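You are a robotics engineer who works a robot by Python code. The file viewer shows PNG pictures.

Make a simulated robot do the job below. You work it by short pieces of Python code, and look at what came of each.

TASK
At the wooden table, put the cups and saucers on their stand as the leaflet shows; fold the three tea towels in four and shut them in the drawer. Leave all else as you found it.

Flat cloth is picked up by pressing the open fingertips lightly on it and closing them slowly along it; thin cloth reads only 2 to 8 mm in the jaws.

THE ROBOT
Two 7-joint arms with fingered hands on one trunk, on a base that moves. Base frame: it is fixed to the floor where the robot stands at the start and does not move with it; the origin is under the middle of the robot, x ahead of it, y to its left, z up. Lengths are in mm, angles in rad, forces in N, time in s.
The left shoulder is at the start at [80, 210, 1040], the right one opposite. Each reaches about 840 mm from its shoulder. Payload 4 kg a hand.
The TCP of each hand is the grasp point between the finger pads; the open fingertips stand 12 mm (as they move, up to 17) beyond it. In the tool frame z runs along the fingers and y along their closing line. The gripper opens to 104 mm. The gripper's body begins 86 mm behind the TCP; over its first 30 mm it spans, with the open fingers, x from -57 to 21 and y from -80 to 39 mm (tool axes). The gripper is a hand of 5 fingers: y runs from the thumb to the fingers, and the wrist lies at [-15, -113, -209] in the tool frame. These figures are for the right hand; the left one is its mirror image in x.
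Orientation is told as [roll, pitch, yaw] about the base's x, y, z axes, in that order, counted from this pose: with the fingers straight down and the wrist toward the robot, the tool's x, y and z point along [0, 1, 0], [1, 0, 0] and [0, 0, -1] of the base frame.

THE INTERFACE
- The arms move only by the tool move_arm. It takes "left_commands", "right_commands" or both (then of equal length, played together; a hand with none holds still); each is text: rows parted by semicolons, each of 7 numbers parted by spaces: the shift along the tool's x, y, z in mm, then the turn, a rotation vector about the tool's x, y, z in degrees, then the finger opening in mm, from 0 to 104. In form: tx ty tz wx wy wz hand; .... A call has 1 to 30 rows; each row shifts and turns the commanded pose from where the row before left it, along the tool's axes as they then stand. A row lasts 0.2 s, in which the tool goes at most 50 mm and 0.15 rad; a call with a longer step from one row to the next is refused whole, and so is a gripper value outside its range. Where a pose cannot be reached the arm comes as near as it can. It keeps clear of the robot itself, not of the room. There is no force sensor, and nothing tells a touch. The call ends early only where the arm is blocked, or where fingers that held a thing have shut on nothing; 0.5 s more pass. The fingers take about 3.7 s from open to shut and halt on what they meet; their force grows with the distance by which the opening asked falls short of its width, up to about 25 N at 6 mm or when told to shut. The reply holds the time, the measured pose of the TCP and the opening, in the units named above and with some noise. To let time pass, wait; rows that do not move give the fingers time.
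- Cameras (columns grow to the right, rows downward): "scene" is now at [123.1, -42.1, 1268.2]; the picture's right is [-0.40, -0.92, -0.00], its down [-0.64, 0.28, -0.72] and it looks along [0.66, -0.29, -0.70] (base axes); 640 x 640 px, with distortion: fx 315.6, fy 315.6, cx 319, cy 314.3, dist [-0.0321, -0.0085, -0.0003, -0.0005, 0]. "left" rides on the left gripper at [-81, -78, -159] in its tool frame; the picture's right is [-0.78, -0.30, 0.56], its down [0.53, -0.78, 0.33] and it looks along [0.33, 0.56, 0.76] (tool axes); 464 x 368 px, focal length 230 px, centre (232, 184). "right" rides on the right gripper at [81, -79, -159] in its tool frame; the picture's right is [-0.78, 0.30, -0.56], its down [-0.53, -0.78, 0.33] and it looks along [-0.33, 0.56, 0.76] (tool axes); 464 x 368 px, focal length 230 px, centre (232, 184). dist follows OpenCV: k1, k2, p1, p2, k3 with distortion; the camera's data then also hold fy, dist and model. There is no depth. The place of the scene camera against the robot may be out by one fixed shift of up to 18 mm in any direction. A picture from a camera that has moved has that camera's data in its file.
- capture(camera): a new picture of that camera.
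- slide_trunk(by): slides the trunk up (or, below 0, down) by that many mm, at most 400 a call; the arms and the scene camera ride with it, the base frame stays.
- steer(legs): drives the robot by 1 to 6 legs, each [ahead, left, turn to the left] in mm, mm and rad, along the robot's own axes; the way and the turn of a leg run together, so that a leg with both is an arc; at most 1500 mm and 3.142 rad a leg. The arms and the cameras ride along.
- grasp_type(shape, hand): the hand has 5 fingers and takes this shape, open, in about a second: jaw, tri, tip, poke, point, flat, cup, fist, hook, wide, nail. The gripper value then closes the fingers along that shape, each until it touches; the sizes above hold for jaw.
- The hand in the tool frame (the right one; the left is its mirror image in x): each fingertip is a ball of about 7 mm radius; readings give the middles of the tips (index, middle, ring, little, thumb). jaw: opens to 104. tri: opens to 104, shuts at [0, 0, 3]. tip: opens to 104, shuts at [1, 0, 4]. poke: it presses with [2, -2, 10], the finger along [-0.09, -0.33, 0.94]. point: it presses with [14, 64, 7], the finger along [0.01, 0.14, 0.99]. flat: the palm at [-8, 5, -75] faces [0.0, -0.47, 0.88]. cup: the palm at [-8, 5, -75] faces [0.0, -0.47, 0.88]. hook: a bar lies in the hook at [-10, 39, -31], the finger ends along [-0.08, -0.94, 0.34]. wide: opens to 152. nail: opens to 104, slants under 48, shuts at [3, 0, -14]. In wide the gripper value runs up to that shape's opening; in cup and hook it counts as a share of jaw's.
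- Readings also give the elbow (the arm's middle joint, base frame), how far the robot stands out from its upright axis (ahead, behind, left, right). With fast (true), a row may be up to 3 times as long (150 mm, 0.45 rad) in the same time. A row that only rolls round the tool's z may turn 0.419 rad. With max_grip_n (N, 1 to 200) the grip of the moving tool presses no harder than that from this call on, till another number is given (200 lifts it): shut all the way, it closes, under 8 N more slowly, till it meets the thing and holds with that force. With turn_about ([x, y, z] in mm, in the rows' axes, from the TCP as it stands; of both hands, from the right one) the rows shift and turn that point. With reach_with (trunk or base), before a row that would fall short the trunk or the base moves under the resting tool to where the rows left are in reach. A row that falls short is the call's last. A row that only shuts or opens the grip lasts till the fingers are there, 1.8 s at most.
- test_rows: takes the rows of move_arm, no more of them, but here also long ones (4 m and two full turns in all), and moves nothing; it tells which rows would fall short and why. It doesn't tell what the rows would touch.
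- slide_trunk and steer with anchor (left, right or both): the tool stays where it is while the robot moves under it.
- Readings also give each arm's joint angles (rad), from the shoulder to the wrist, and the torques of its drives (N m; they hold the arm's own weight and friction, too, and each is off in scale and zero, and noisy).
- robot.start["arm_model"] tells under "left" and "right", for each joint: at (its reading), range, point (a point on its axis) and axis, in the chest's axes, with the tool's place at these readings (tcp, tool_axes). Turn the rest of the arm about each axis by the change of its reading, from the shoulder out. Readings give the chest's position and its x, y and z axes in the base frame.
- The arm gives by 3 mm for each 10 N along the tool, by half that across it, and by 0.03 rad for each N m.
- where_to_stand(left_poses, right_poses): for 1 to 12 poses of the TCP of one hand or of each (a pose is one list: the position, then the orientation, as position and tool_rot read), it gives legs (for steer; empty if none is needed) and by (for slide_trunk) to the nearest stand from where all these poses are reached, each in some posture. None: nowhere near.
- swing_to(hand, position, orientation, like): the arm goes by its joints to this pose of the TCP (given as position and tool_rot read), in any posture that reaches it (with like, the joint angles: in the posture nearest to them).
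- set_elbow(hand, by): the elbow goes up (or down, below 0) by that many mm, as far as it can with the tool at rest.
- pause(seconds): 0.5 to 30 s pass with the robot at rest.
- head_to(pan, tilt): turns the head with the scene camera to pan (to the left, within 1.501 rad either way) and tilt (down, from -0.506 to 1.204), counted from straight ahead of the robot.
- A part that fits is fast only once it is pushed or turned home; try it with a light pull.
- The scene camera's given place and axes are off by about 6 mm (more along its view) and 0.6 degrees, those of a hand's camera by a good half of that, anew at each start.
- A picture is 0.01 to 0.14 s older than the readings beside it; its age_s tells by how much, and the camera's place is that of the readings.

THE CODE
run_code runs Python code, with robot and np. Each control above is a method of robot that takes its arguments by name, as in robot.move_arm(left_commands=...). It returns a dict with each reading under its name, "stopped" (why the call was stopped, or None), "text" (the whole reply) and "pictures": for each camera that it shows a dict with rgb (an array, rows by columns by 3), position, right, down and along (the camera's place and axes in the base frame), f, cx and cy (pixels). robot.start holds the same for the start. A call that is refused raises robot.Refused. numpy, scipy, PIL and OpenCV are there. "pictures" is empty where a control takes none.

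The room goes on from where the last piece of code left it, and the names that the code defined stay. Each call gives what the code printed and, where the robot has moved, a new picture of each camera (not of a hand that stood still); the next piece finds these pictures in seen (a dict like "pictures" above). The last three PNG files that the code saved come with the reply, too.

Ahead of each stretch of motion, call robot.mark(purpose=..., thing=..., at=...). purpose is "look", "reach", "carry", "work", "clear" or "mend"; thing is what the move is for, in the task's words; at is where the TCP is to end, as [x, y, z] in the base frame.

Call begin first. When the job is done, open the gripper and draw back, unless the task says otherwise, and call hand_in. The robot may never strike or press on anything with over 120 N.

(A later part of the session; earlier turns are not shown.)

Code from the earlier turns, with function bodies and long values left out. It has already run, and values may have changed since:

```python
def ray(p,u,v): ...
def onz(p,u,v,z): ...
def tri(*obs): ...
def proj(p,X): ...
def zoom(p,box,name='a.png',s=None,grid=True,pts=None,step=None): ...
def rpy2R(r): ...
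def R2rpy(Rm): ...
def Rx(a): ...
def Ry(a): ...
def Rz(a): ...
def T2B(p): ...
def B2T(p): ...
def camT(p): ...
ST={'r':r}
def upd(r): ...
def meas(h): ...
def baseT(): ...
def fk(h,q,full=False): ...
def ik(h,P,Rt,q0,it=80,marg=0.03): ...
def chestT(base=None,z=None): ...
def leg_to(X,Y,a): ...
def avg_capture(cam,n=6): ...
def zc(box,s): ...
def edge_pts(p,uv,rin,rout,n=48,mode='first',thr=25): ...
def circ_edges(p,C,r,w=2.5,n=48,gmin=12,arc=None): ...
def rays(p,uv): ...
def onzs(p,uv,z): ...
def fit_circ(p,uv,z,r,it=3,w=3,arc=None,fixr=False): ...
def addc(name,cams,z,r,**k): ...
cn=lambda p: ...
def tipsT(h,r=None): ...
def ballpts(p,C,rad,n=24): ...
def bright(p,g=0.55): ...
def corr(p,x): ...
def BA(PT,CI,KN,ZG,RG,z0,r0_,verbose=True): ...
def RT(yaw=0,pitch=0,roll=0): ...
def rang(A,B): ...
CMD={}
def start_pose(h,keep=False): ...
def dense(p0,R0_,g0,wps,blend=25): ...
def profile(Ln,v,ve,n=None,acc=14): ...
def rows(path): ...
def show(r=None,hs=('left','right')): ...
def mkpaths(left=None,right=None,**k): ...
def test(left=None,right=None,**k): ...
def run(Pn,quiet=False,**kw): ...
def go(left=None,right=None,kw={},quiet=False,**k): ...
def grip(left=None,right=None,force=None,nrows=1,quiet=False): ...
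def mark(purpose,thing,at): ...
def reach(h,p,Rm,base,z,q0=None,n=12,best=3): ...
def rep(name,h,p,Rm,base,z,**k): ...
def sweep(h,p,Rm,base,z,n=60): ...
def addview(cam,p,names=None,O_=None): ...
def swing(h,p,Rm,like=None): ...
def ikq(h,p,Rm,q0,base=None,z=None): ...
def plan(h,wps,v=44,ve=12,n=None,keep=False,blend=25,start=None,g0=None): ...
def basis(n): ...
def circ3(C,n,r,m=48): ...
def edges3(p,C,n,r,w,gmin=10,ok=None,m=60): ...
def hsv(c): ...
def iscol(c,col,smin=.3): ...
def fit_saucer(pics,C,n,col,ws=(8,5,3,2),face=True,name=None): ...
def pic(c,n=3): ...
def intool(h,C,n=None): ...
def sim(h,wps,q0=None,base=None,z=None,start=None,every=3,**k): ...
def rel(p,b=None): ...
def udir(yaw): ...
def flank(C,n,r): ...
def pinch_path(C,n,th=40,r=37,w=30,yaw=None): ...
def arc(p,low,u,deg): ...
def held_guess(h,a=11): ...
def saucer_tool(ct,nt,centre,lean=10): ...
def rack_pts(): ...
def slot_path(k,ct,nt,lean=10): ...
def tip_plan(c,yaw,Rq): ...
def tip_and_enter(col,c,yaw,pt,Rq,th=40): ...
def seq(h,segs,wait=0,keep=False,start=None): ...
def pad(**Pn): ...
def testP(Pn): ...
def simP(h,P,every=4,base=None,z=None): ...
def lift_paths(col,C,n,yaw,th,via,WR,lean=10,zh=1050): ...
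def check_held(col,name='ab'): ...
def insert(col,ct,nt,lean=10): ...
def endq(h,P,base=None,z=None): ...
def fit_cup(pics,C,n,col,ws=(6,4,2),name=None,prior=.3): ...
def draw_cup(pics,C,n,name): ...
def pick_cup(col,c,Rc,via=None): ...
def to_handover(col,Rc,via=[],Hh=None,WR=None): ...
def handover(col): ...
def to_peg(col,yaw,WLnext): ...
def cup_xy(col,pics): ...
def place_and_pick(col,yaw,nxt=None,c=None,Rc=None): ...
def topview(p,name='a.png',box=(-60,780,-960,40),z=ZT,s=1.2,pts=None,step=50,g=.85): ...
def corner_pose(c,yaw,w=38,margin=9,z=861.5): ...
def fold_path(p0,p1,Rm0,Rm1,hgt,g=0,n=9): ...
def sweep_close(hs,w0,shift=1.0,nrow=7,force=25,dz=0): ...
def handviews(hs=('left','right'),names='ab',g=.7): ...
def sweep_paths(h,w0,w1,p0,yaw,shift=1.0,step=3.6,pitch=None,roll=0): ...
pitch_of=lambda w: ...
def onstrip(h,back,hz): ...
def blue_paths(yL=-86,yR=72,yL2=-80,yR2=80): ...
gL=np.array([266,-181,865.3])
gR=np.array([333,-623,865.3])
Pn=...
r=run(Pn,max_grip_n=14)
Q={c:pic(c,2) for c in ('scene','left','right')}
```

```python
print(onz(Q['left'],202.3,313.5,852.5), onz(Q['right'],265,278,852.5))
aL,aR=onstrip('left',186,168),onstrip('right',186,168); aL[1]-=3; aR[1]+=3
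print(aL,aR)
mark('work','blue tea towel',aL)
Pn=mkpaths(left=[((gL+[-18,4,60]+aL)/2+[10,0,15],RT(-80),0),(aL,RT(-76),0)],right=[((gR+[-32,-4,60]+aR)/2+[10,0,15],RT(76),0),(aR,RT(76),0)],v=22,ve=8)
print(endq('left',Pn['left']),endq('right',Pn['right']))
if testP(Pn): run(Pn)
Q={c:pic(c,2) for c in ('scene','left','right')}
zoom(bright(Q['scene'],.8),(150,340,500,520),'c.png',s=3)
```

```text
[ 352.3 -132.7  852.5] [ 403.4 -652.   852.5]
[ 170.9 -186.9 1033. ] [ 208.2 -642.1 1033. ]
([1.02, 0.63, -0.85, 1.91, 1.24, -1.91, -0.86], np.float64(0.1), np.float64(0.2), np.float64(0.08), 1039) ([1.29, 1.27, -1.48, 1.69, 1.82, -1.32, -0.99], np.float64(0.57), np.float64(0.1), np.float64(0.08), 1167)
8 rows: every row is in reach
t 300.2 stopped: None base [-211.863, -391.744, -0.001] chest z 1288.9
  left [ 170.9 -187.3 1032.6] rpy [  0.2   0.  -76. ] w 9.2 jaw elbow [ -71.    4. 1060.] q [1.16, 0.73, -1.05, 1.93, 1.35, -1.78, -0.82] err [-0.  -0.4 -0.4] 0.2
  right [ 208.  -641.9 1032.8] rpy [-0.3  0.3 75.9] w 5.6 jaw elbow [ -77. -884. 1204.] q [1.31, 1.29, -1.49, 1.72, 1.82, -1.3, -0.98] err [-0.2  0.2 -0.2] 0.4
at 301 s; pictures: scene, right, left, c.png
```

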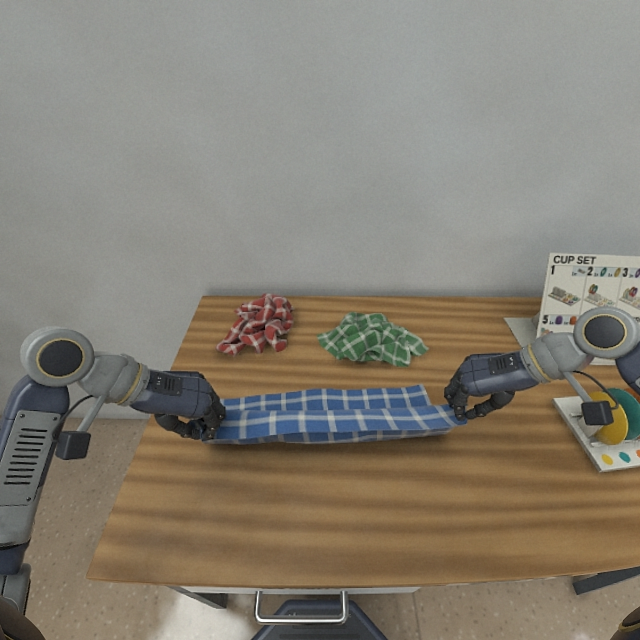

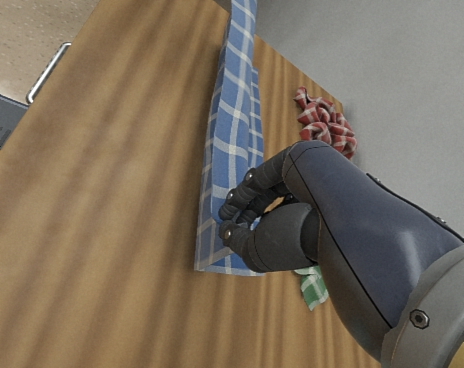

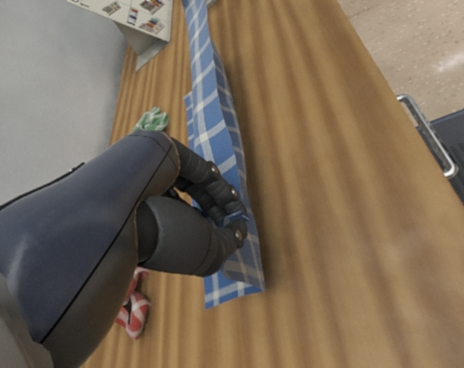

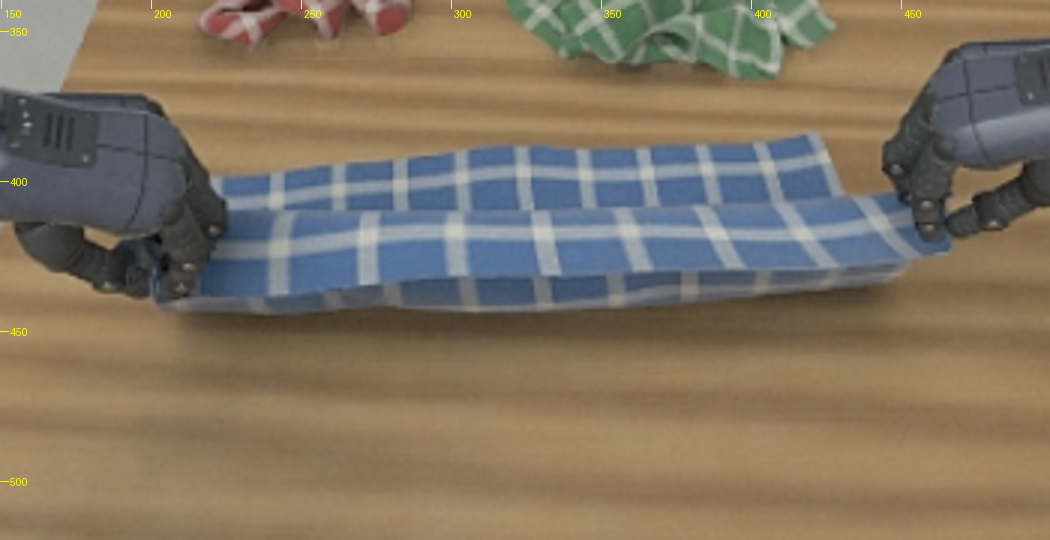

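```python
zoom(bright(Q['left'],.7),(160,60,300,330),'a.png',s=4)
zoom(bright(Q['right'],.7),(160,40,300,310),'b.png',s=4)
print(onz(Q['left'],205,308,852.5), onz(Q['left'],262,290,852.5),onz(Q['right'],195,270,860), onz(Q['scene'],423.5,384.5,852.5))
```

```text
[ 355.1 -133.1  852.5] [ 247.6 -147.8  852.5] [ 262.  -662.2  860. ] [ 398.4 -653.2  852.5]
at 301 s; pictures: a.png, b.png
```

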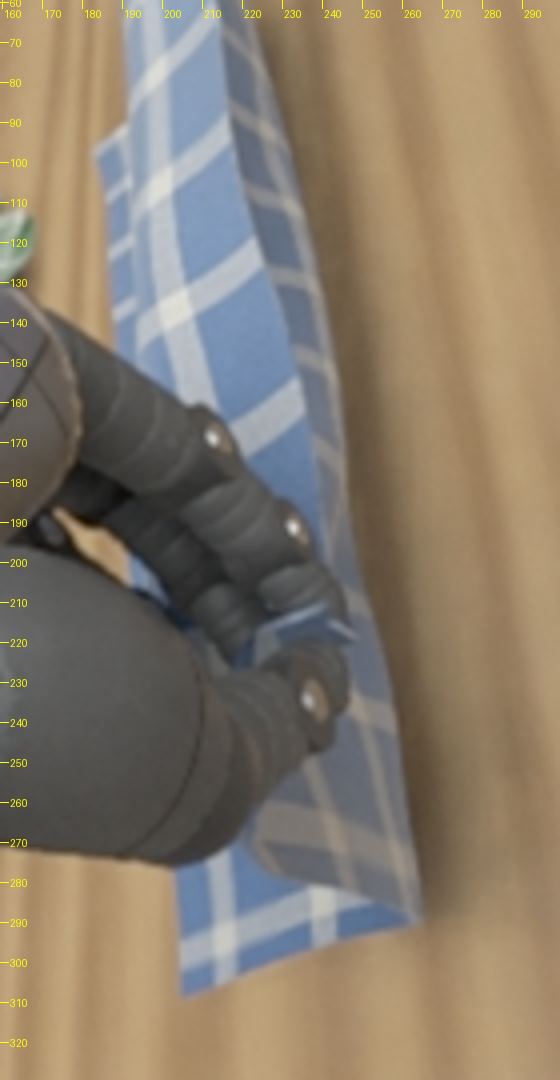

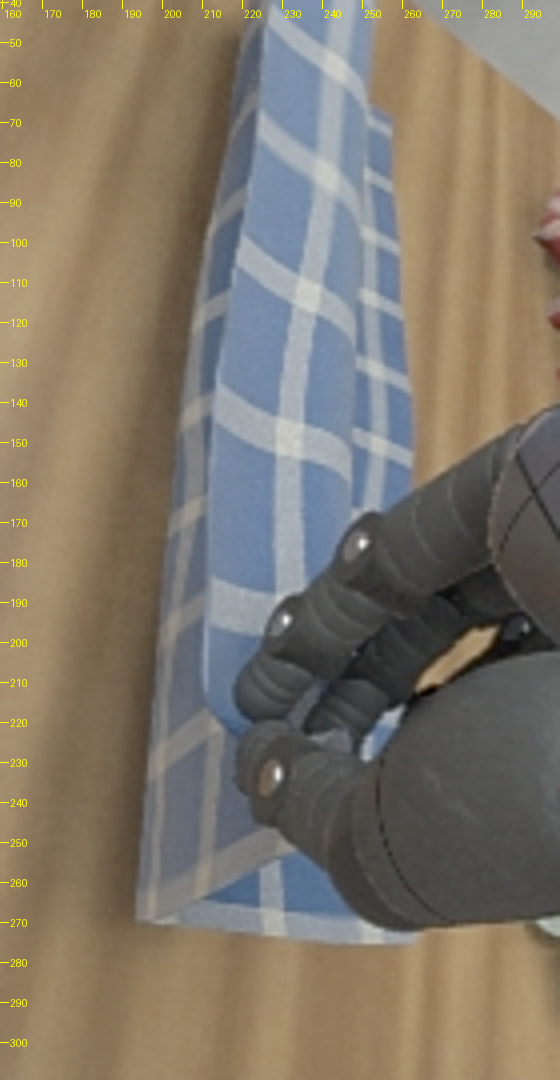

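```python
yl,yr=-182,-640
def two(X,z,yawL=-80,yawR=80,g=0,dx=0): return (np.array([X+dx,yl,z]),RT(yawL),g),(np.array([X-dx,yr,z]),RT(yawR),g)
pts=[two(150,1130),two(105,1195),two(130,1160),two(290,1005),two(262,950),two(170,880),two(158,868)]
W={'left':[p[0] for p in pts],'right':[p[1] for p in pts]}
for z in (1289,1380,1460):
    print(z)
    for h in W: print('  ',h,endq(h,plan(h,W[h]),z=z))
test(left=W['left'],right=W['right']);
```

```text
1289
   left ([1.44, 0.36, -1.33, 1.67, 0.99, -1.64, -1.37], np.float64(0.05), np.float64(0.1), np.float64(0.14), 1006)
   right ([1.46, 0.99, -1.85, 1.6, 1.6, -1.13, -1.32], np.float64(0.39), np.float64(0.2), np.float64(0.14), 1129)
1380
   left ([1.47, 0.26, -1.36, 1.41, 0.9, -1.47, -1.61], np.float64(0.07), np.float64(0.2), np.float64(0.23), 1089)
   right ([1.42, 0.83, -1.91, 1.34, 1.57, -1.03, -1.53], np.float64(0.32), np.float64(0.2), np.float64(0.17), 1183)
1460
   left ([1.31, 0.28, -1.3, 1.1, 0.98, -1.25, -1.77], np.float64(0.11), np.float64(0.1), np.float64(0.46), 1170)
   right ([1.31, 0.68, -1.85, 1.03, 1.59, -0.97, -1.77], np.float64(0.27), np.float64(0.2), np.float64(0.3), 1231)
18 rows: every row is in reach
left fingertips at the last pose, as now bent (base frame): [[784.0, -169.0, 865.0], [801.0, -172.0, 864.0], [818.0, -170.0, 867.0], [833.0, -172.0, 880.0], [790.0, -155.0, 868.0]]
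right fingertips at the last pose, as now bent (base frame): [[670.0, -588.0, 864.0], [687.0, -596.0, 865.0], [698.0, -607.0, 868.0], [714.0, -612.0, 880.0], [668.0, -602.0, 867.0]]
at 303 s; pictures: scene
```

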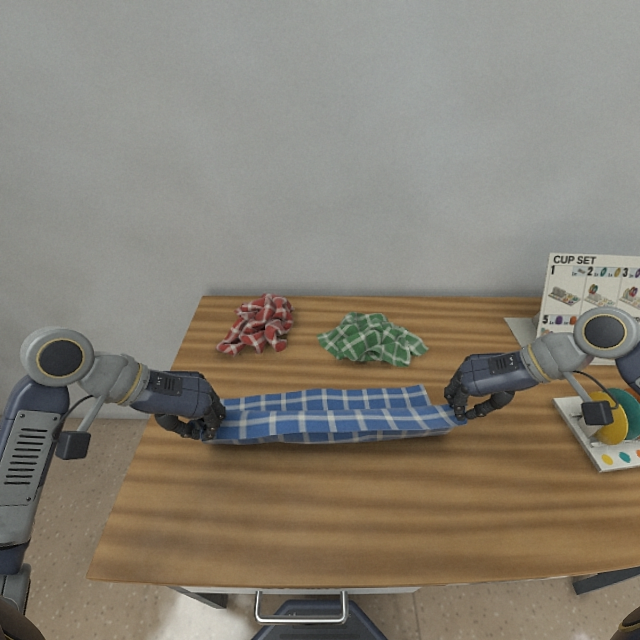

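```python
pts=[two(165,1125,-76,76,dx=-10),two(105,1198,-72,72)]
mark('work','blue tea towel',pts[-1][0][0])
go(left=[p[0] for p in pts],right=[p[1] for p in pts],v=26,ve=8)
Q={c:pic(c,2) for c in ('scene','left','right')}
```

```text
t 305.3 stopped: None base [-211.863, -391.744, -0.001] chest z 1289.1
  left [ 104.9 -181.8 1198. ] rpy [  0.1  -0.3 -72. ] w 9.6 jaw elbow [ -60.   97. 1199.] q [1.27, 1.31, -0.82, 2.08, 2.0, -1.74, -0.35] err [-0.1  0.2  0. ] 0.3
  right [ 105.4 -640.6 1198.6] rpy [ 0.4 -0.2 72.1] w 5.6 jaw elbow [-142. -902. 1276.] q [1.55, 1.56, -1.06, 2.0, 2.22, -1.54, -0.65] err [ 0.4 -0.6  0.6] 0.5
at 306 s; pictures: scene, right, left
```

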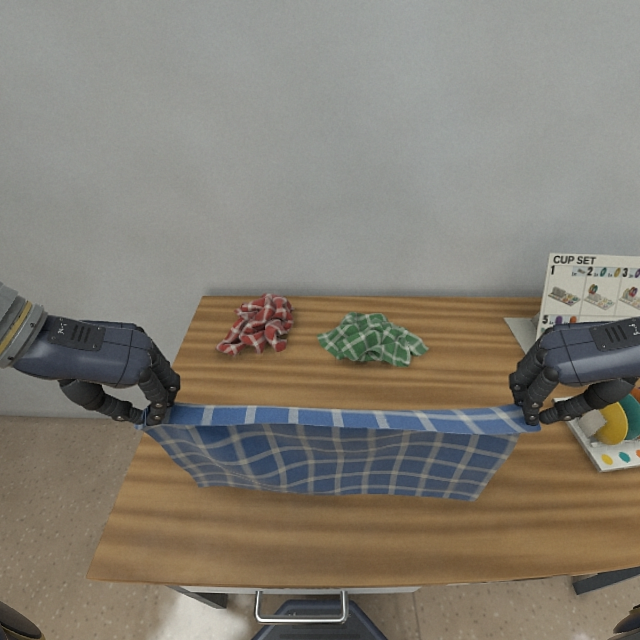

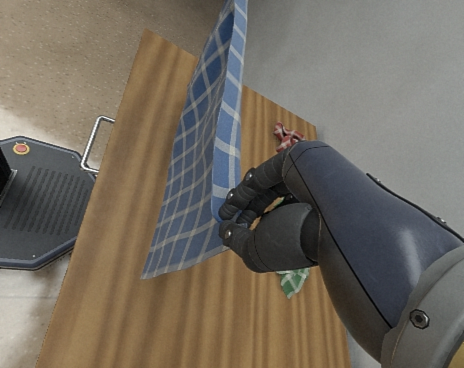

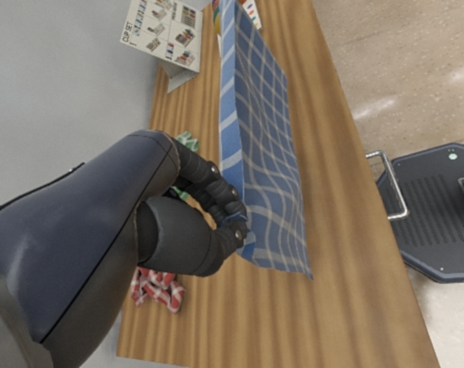

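```python
Q={c:pic(c,3) for c in ('scene','left','right')}
S,L,Rr=Q['scene'],Q['left'],Q['right']
zoom(bright(S,.7),(120,380,560,530),'a.png',s=3)
zoom(bright(L,.7),(220,200,340,300),'b.png',s=7)
zoom(bright(Rr,.7),(120,200,240,300),'c.png',s=7)
print(tri((S,199,487),(L,313,280))); print(tri((S,475,501),(Rr,142,279)))
```

```text
(array([ 146.4, -152.9,  863.5]), [0.5, 0.5])
(array([ 115.4, -674.3,  884.9]), [1.4, 1.4])
at 308 s; pictures: a.png, b.png, c.png
```

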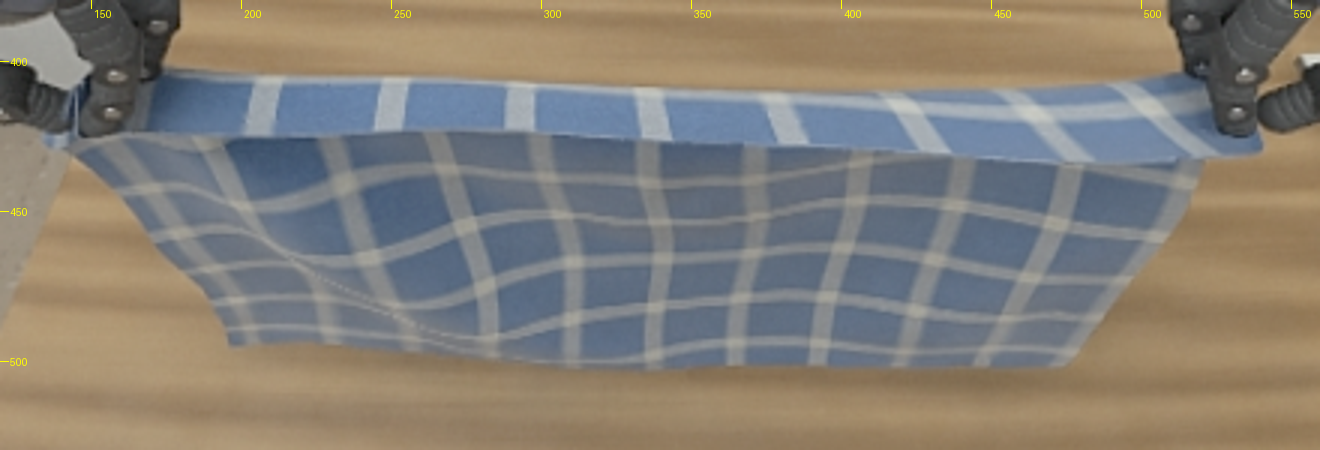

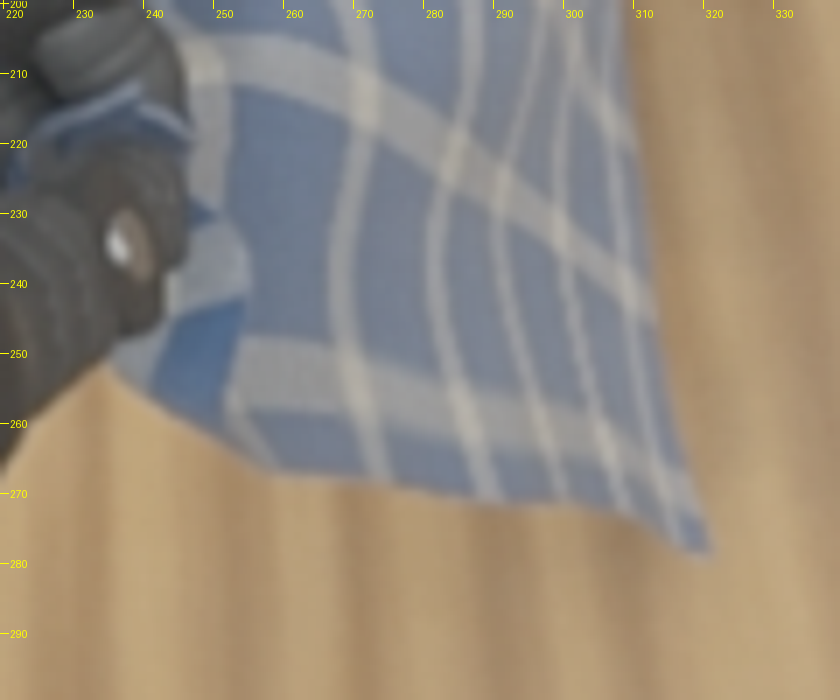

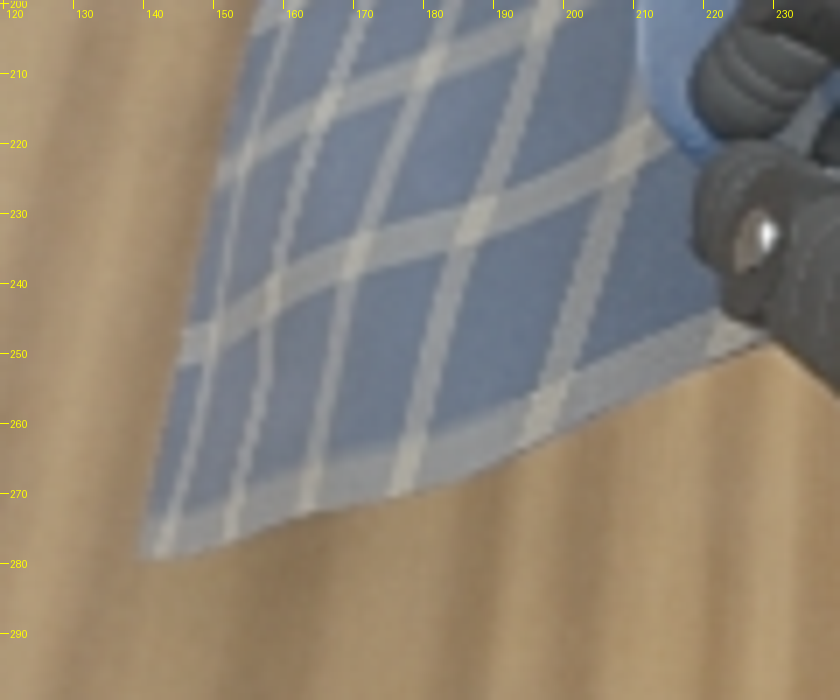

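```python
def lr(X,zl,zr,yaw=72,g=0): return (np.array([X,yl,zl]),RT(-yaw),g),(np.array([X,yr,zr]),RT(yaw),g)
pts=[lr(118,1180,1161),lr(165,1148,1129),lr(305,1008,990,76)]
mark('work','blue tea towel',pts[-1][0][0])
go(left=[p[0] for p in pts],right=[p[1] for p in pts],v=20,ve=8)
Q={c:pic(c,3) for c in ('scene','left','right')}
topview(Q['scene'],'a.png',box=(0,560,-800,0),z=853,s=1.4);
```

```text
t 311.7 stopped: None base [-211.863, -391.744, -0.001] chest z 1289.3
  left [ 304.  -182.  1008.5] rpy [ -0.4   0.  -75.9] w 9.6 jaw elbow [  17.   33. 1139.] q [0.89, 1.07, -1.18, 1.36, 1.53, -1.45, -0.99] err [-1.   0.   0.5] 0.4
  right [ 305.5 -640.2  991.1] rpy [-0.1 -0.2 75.7] w 5.6 jaw elbow [   4. -852. 1195.] q [1.01, 1.25, -1.48, 1.29, 1.82, -1.26, -1.14] err [ 0.5 -0.2  1.1] 0.4
at 312 s; pictures: scene, right, left, a.png
```

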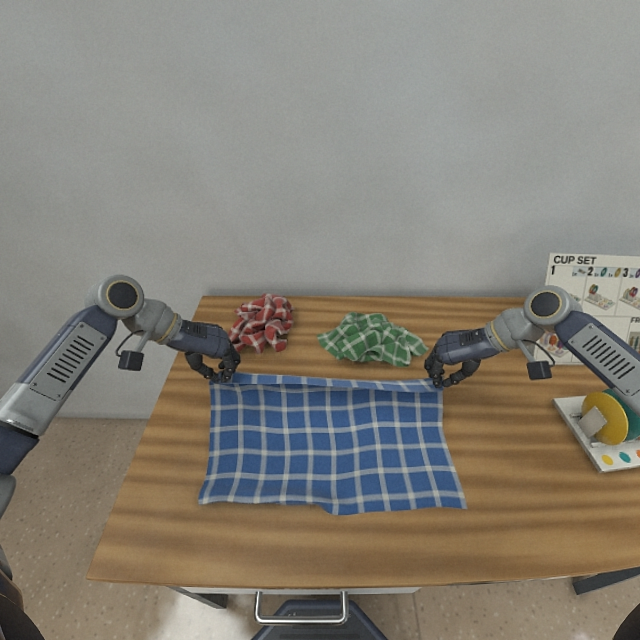

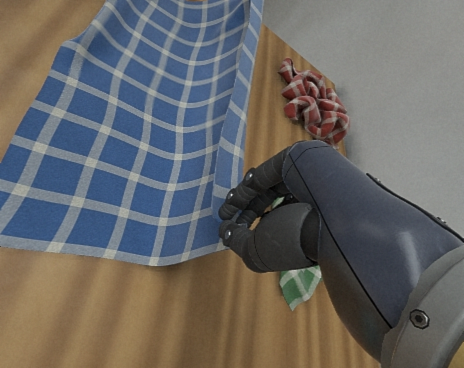

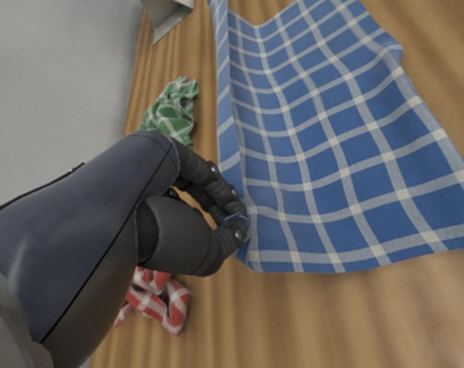

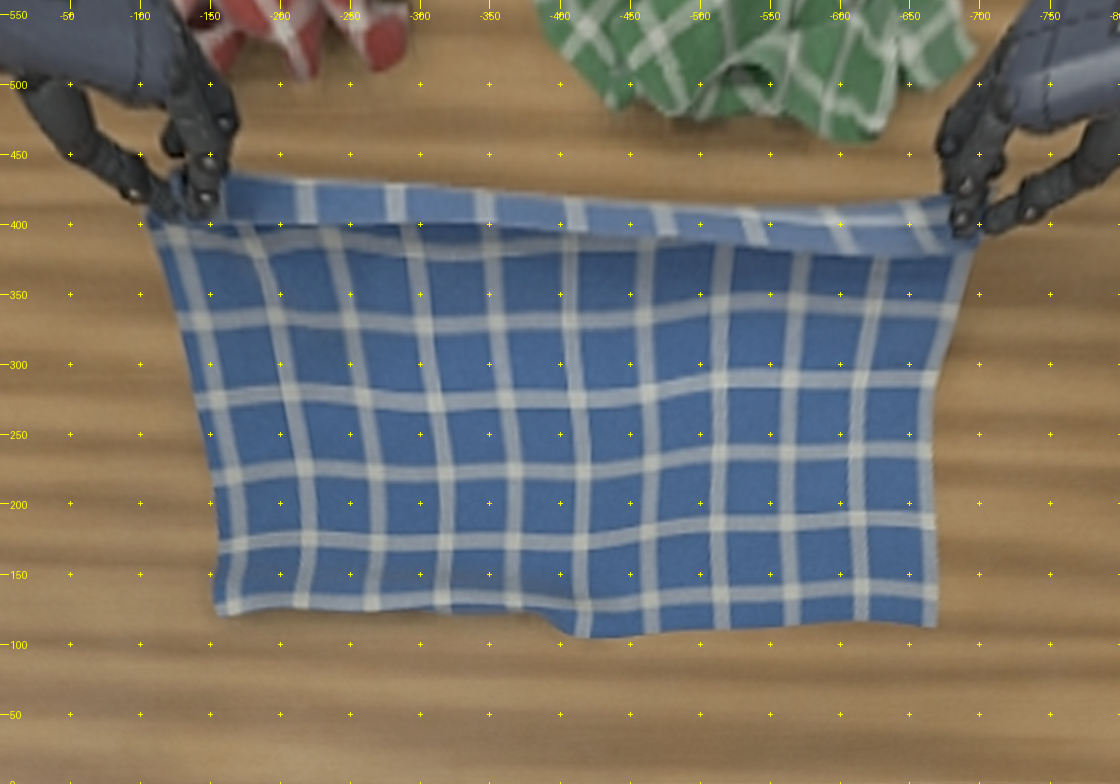

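```python
zoom(bright(Q['scene'],.75),(185,460,365,530),'a.png',s=7)
zoom(bright(Q['left'],.75),(330,0,464,260),'b.png',s=4)
zoom(bright(Q['right'],.75),(0,0,160,120),'c.png',s=6)
```

```text
at 312 s; pictures: a.png, b.png, c.png
```

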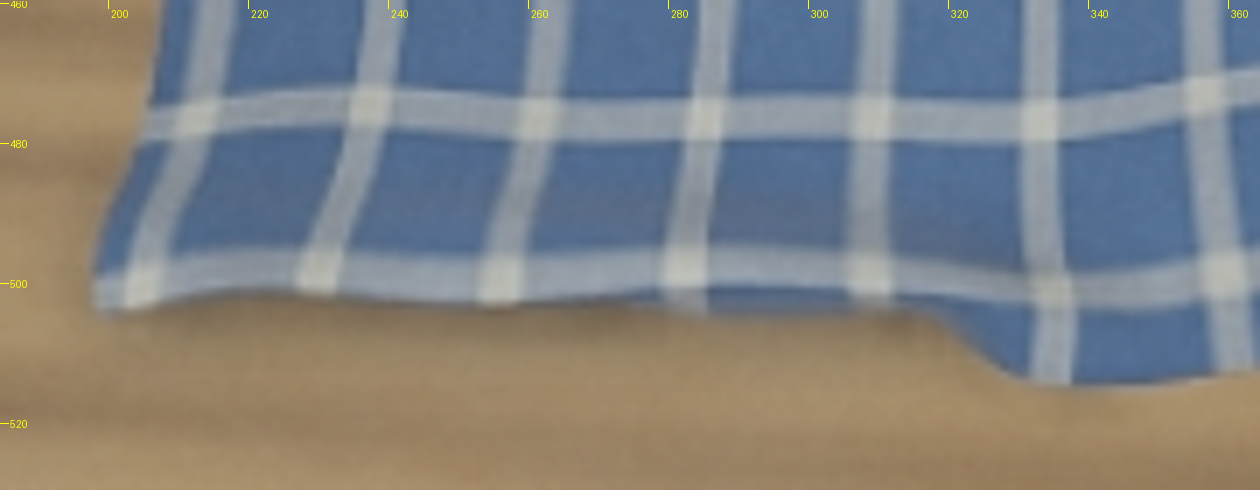

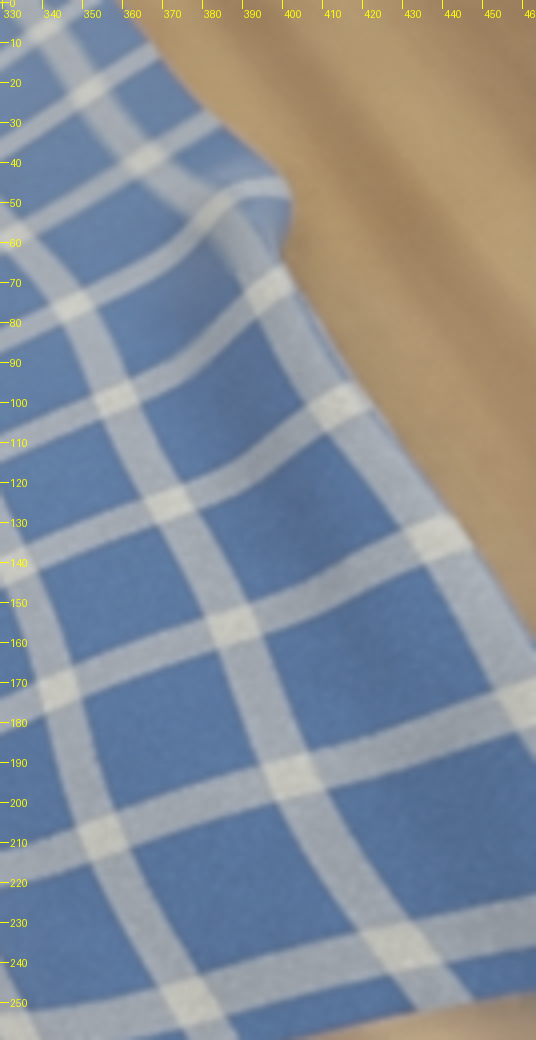

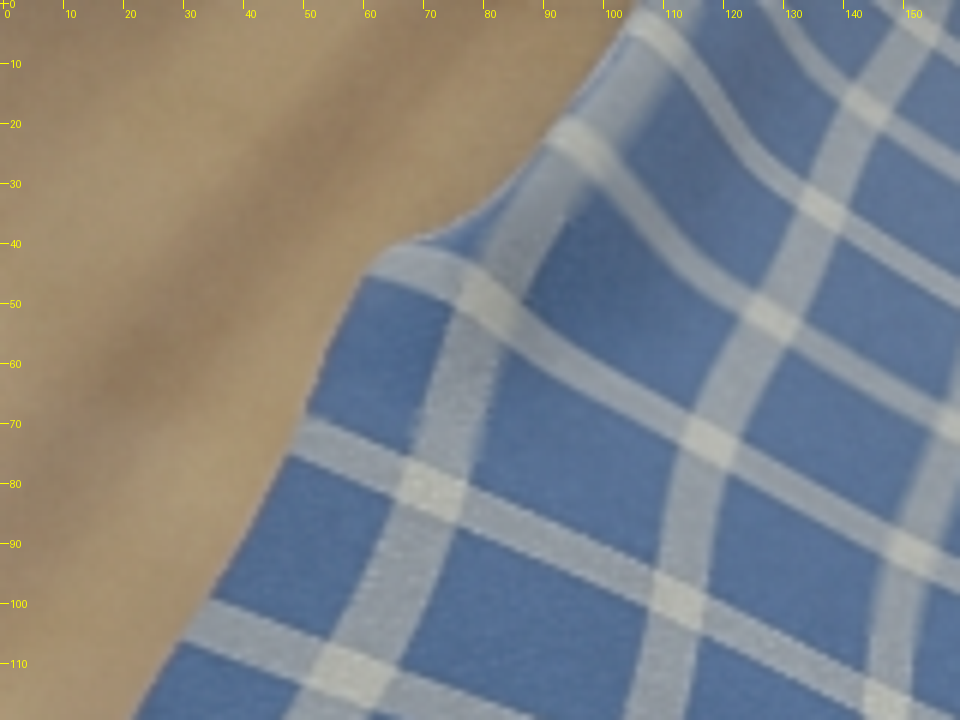

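```python
pts=[lr(385,1000,982,72)]
mark('work','blue tea towel',pts[-1][0][0])
Pn=mkpaths(left=[p[0] for p in pts],right=[p[1] for p in pts],v=18,ve=10)
print(endq('left',Pn['left']),endq('right',Pn['right']))
if testP(Pn): run(Pn)
Q={c:pic(c,3) for c in ('scene','left','right')}
topview(Q['scene'],'a.png',box=(0,560,-800,0),z=853,s=1.4);
```

```text
([0.65, 1.18, -1.12, 0.95, 1.56, -1.37, -1.11], np.float64(0.57), np.float64(0.2), np.float64(0.08), 1143) ([0.72, 1.29, -1.41, 0.85, 1.87, -1.26, -1.26], np.float64(0.74), np.float64(0.3), np.float64(0.09), 1196)
6 rows: every row is in reach
t 313.6 stopped: None base [-211.863, -391.744, -0.001] chest z 1290.2
  left [ 385.1 -181.8 1000.1] rpy [ -0.2   0.2 -72.3] w 9.6 jaw elbow [  73.    1. 1166.] q [0.66, 1.17, -1.12, 0.97, 1.56, -1.38, -1.1] err [0.1 0.2 0.1] 0.4
  right [ 385.4 -639.   982.2] rpy [ 0.   0.  72.5] w 5.6 jaw elbow [  67. -809. 1201.] q [0.74, 1.28, -1.39, 0.89, 1.84, -1.27, -1.25] err [0.4 1.  0.2] 0.5
at 314 s; pictures: scene, right, left, a.png
```

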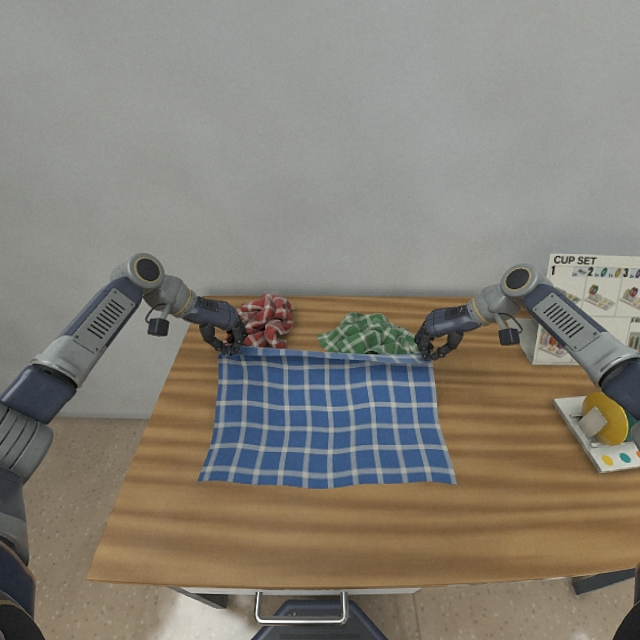

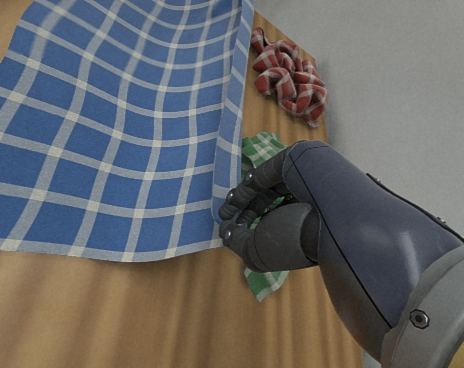

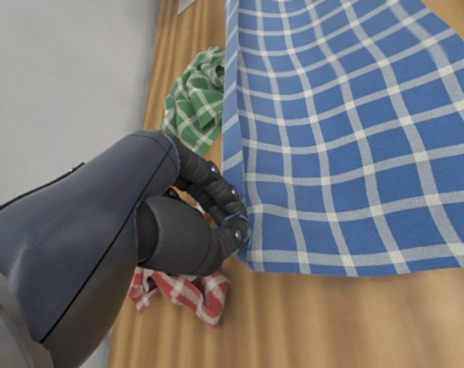

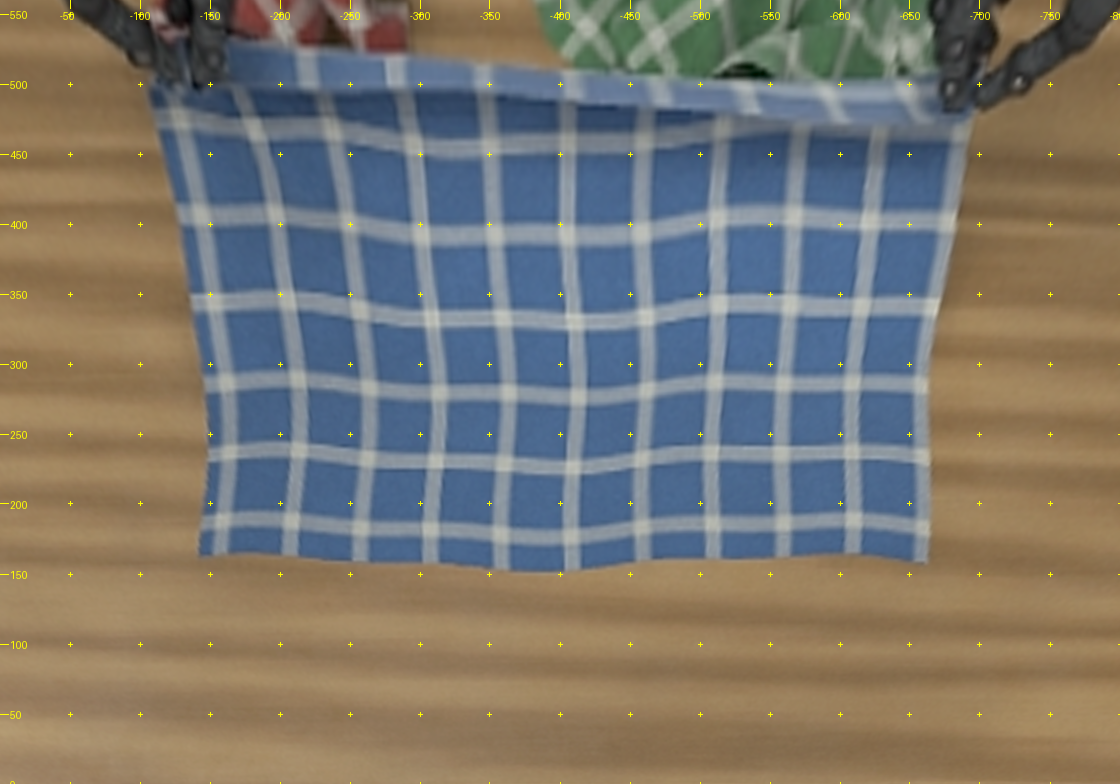

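```python
def lr2(Xl,Xr,zl,zr,yaw=76,g=0,y0=-172,y1=-630): return (np.array([Xl,y0,zl]),RT(-yaw),g),(np.array([Xr,y1,zr]),RT(yaw),g)
pts=[lr2(335,335,1000,984,y0=-177,y1=-635),lr2(278,280,980,968),lr2(215,219,930,925),lr2(184,189,890,890)]
mark('work','blue tea towel',pts[-1][0][0])
Pn=mkpaths(left=[p[0] for p in pts],right=[p[1] for p in pts],v=20,ve=8)
print(endq('left',Pn['left']),endq('right',Pn['right']))
if testP(Pn): run(Pn)
Q={c:pic(c,3) for c in ('scene','left','right')}
topview(Q['scene'],'a.png',box=(50,450,-750,-50),z=860,s=1.8);
handviews(names='bc')
```

```text
([1.39, 0.69, -1.53, 1.64, 1.28, -1.39, -1.16], np.float64(0.48), np.float64(0.2), np.float64(0.09), 1058) ([1.37, 1.0, -1.76, 1.59, 1.59, -1.12, -1.19], np.float64(0.5), np.float64(0.1), np.float64(0.09), 1132)
14 rows: every row is in reach
t 316.8 stopped: None base [-211.863, -391.744, -0.001] chest z 1289.3
  left [ 185.3 -173.4  889.5] rpy [  0.4  -0.3 -75.3] w 9.4 jaw elbow [-123.   10. 1057.] q [1.42, 0.69, -1.54, 1.66, 1.28, -1.38, -1.16] err [ 1.3 -1.4 -0.5] 0.9
  right [ 189.  -630.2  890.1] rpy [ 0.1  0.  75.6] w 5.6 jaw elbow [-101. -858. 1137.] q [1.38, 1.03, -1.78, 1.61, 1.61, -1.1, -1.17] err [-0.  -0.2  0.1] 0.4
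at 317 s; pictures: scene, right, left, a.png, b.png, c.png
```

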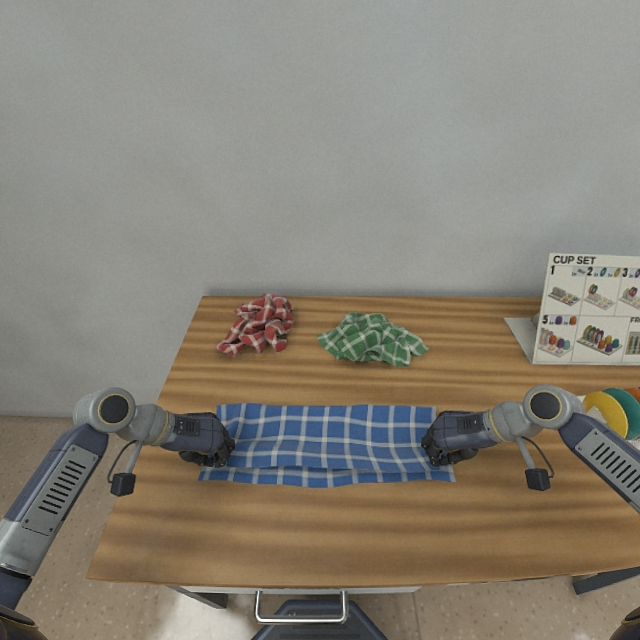

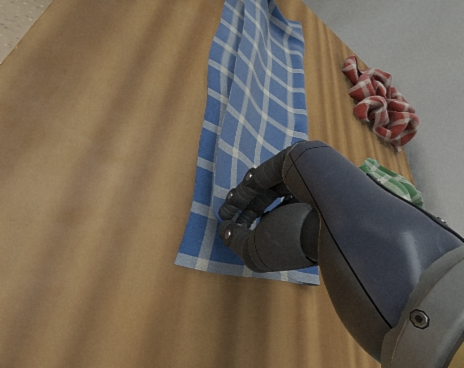

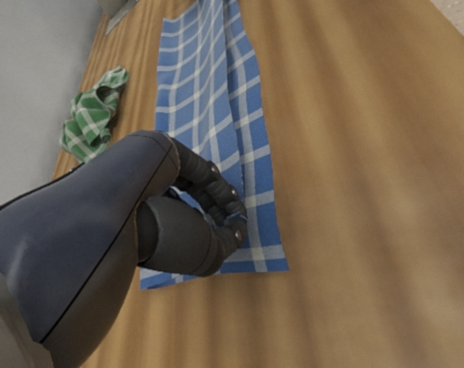

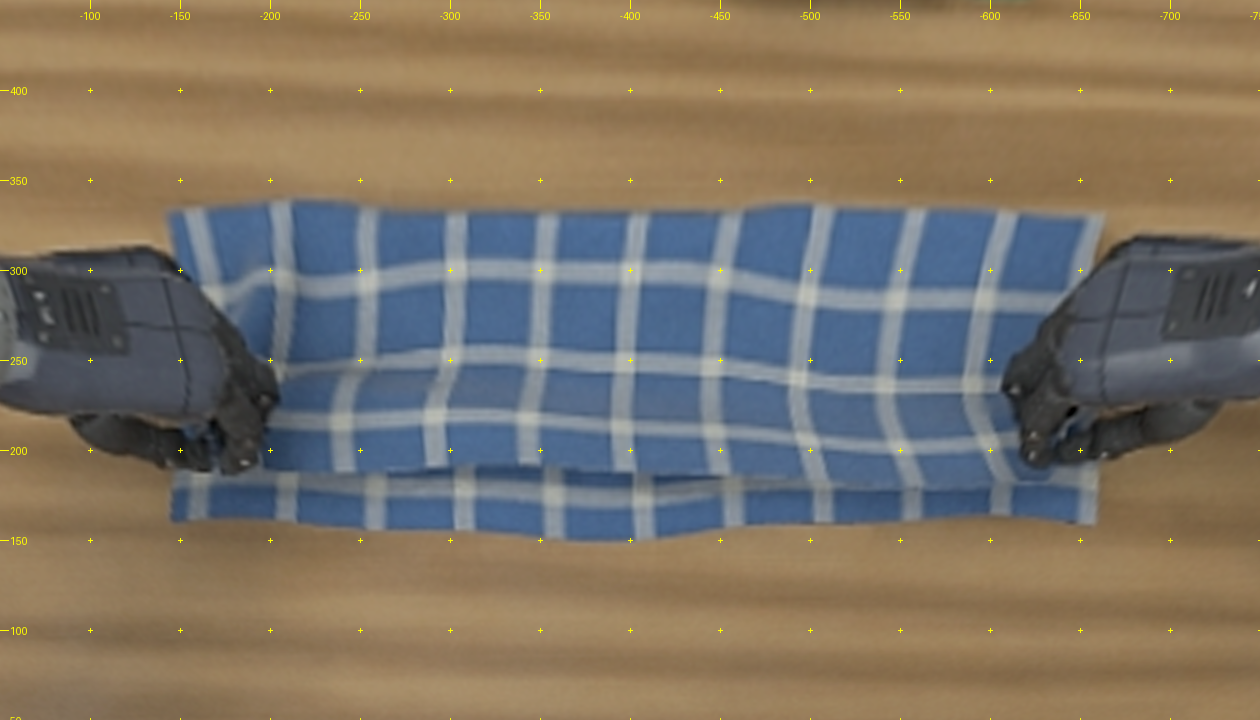

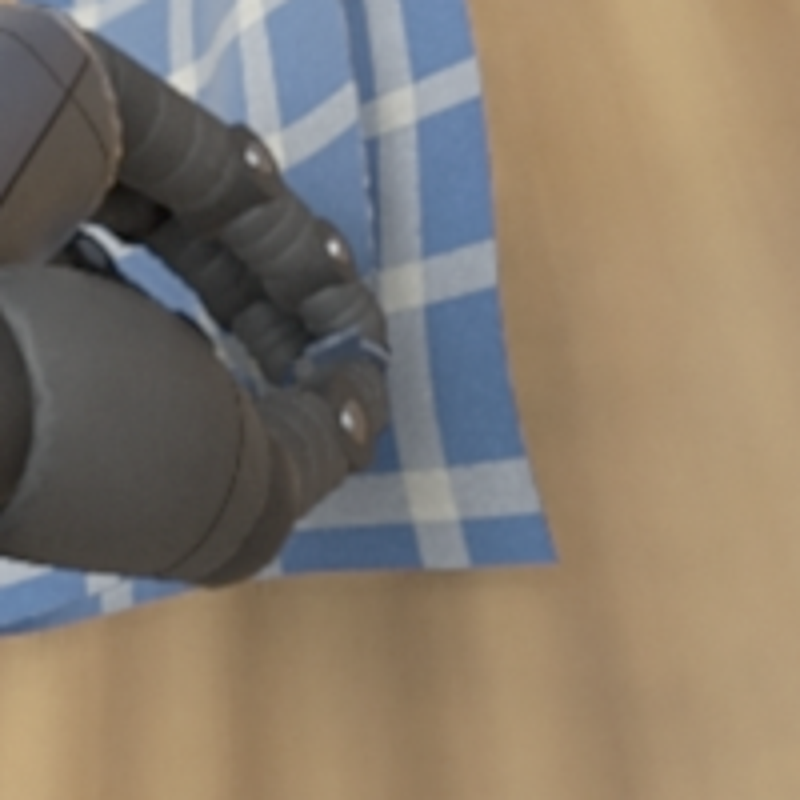

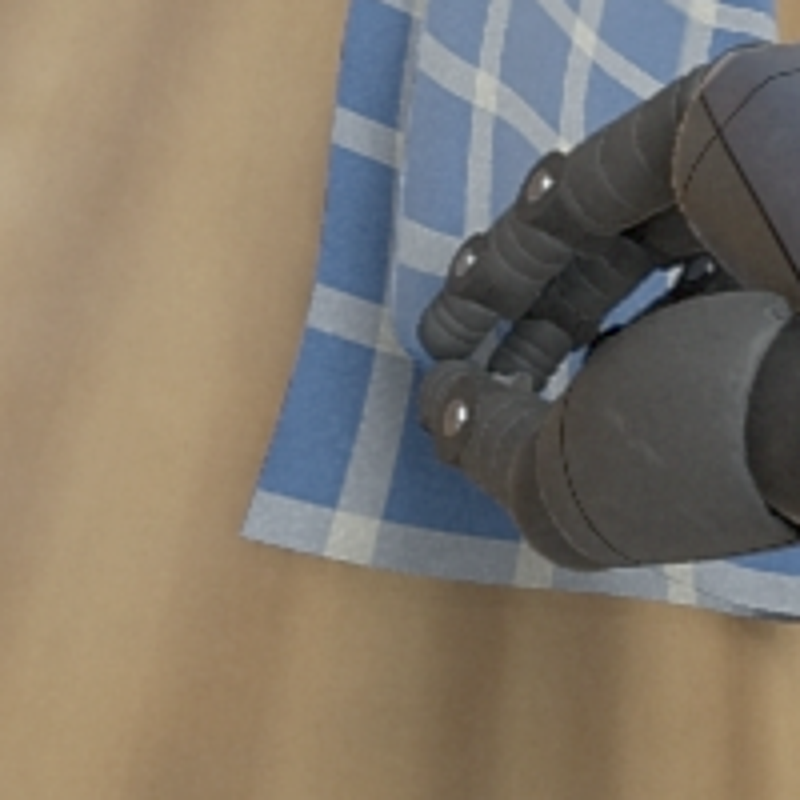

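```python
pl=np.array([166,-180,865.5]); pr=np.array([173,-639,865.5])
mark('work','blue tea towel',pl)
go(left=[(pl,RT(-80),0)],right=[(pr,RT(80),0)],v=10,ve=5,quiet=True)
mark('clear','blue tea towel',pl+[0,14,70])
Pn={}
for h,p,y in (('left',pl,-80),('right',pr,80)):
    P=[(*CMD[h],None)]
    for w in (8,14,20,26,30): P.append((p-udir(y)*max(0,w-8)/2*.9,RT(y),w))
    P.append(P[-1]); q=P[-1][0]
    P+=plan(h,[(q+[0,0,25],RT(y),34),(q+[0,0,70]-udir(y)*10,RT(y),60)],start=P[-1][:2],g0=30,v=25,ve=8)[1:]
    Pn[h]=P
run(pad(**Pn))
Q={c:pic(c,3) for c in ('scene','left','right')}
topview(Q['scene'],'a.png',box=(50,450,-750,-50),z=856,s=1.8);
```

```text
t 320.7 stopped: None base [-211.863, -391.744, -0.001] chest z 1290.0
  left [ 162.9 -158.8  934.5] rpy [ -0.2   0.3 -80.5] w 58.8 jaw elbow [-125.   29. 1075.] q [1.44, 0.78, -1.49, 1.76, 1.38, -1.51, -1.16] err [ 0.4  1.6 -1. ] 0.6
  right [ 169.6 -659.2  935.1] rpy [-0.2  0.2 80.1] w 60.2 jaw elbow [-120. -874. 1164.] q [1.46, 1.13, -1.73, 1.68, 1.72, -1.22, -1.25] err [ 0.1 -0.6 -0.4] 0.3
at 321 s; pictures: scene, right, left, a.png
```

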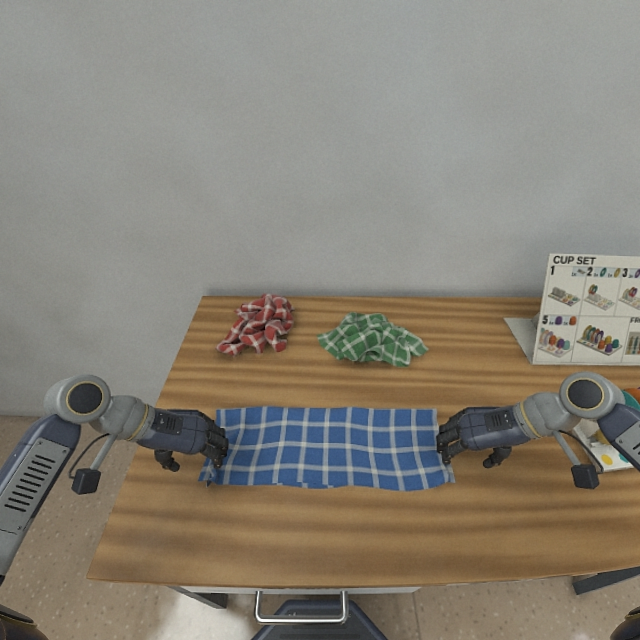

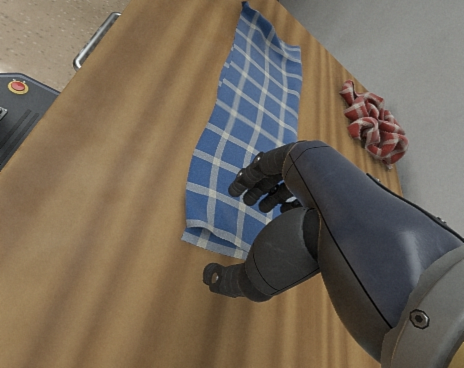

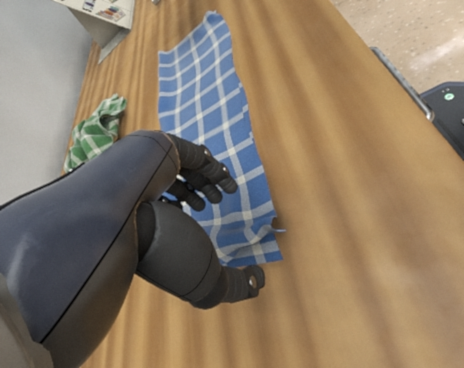

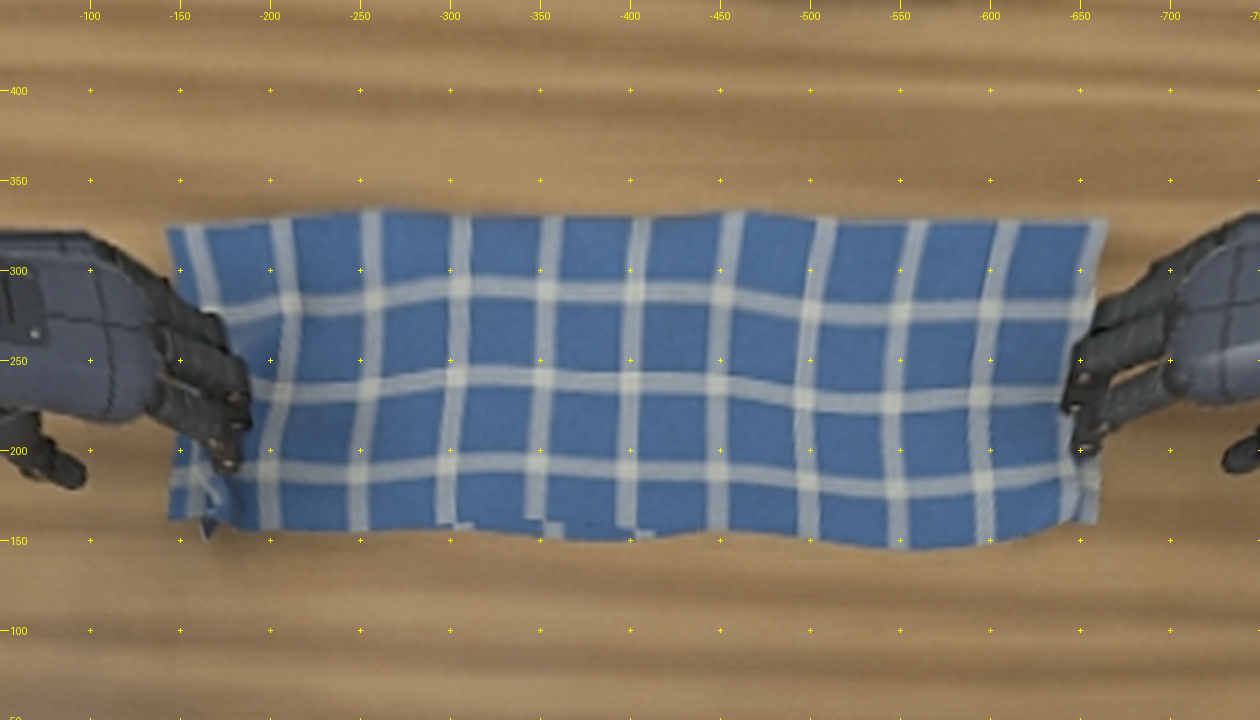

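```python
pm=np.array([238,-407,863.6])
mark('reach','blue tea towel',pm)
Pn={'right':seq('right',[([(pm+[-5,-30,55],RT(88),80),(pm+[0,0,14],RT(90,pitch_of(80)),80)],dict(v=40,ve=12)),([(pm,RT(90,pitch_of(80)),80)],dict(v=6,ve=4))])}
print(endq('right',Pn['right']))
if testP(Pn): run(Pn)
print(tipsT('right').round(1))
Q={c:pic(c,2) for c in ('scene','left','right')}
handviews(('right',),'a')
```

```text
([0.58, 0.96, -1.64, 1.31, 1.55, -0.92, -1.0], np.float64(0.46), np.float64(0.1), np.float64(0.13), 1121)
13 rows: every row is in reach
t 324.4 stopped: None base [-211.863, -391.744, -0.001] chest z 1289.3
  right [ 237.6 -406.9  863.6] rpy [ 0.2 -1.2 89.8] w 80.8 jaw elbow [  63. -755. 1119.] q [0.59, 0.96, -1.65, 1.34, 1.53, -0.93, -0.97] err [-0.4  0.1 -0. ] 0.3
[[ 231.  -361.   860.5]
 [ 248.6 -359.7  860.4]
 [ 264.4 -359.3  864.2]
 [ 281.3 -359.8  879.6]
 [ 237.3 -454.9  859.6]]
at 324 s; pictures: scene, right, a.png
```

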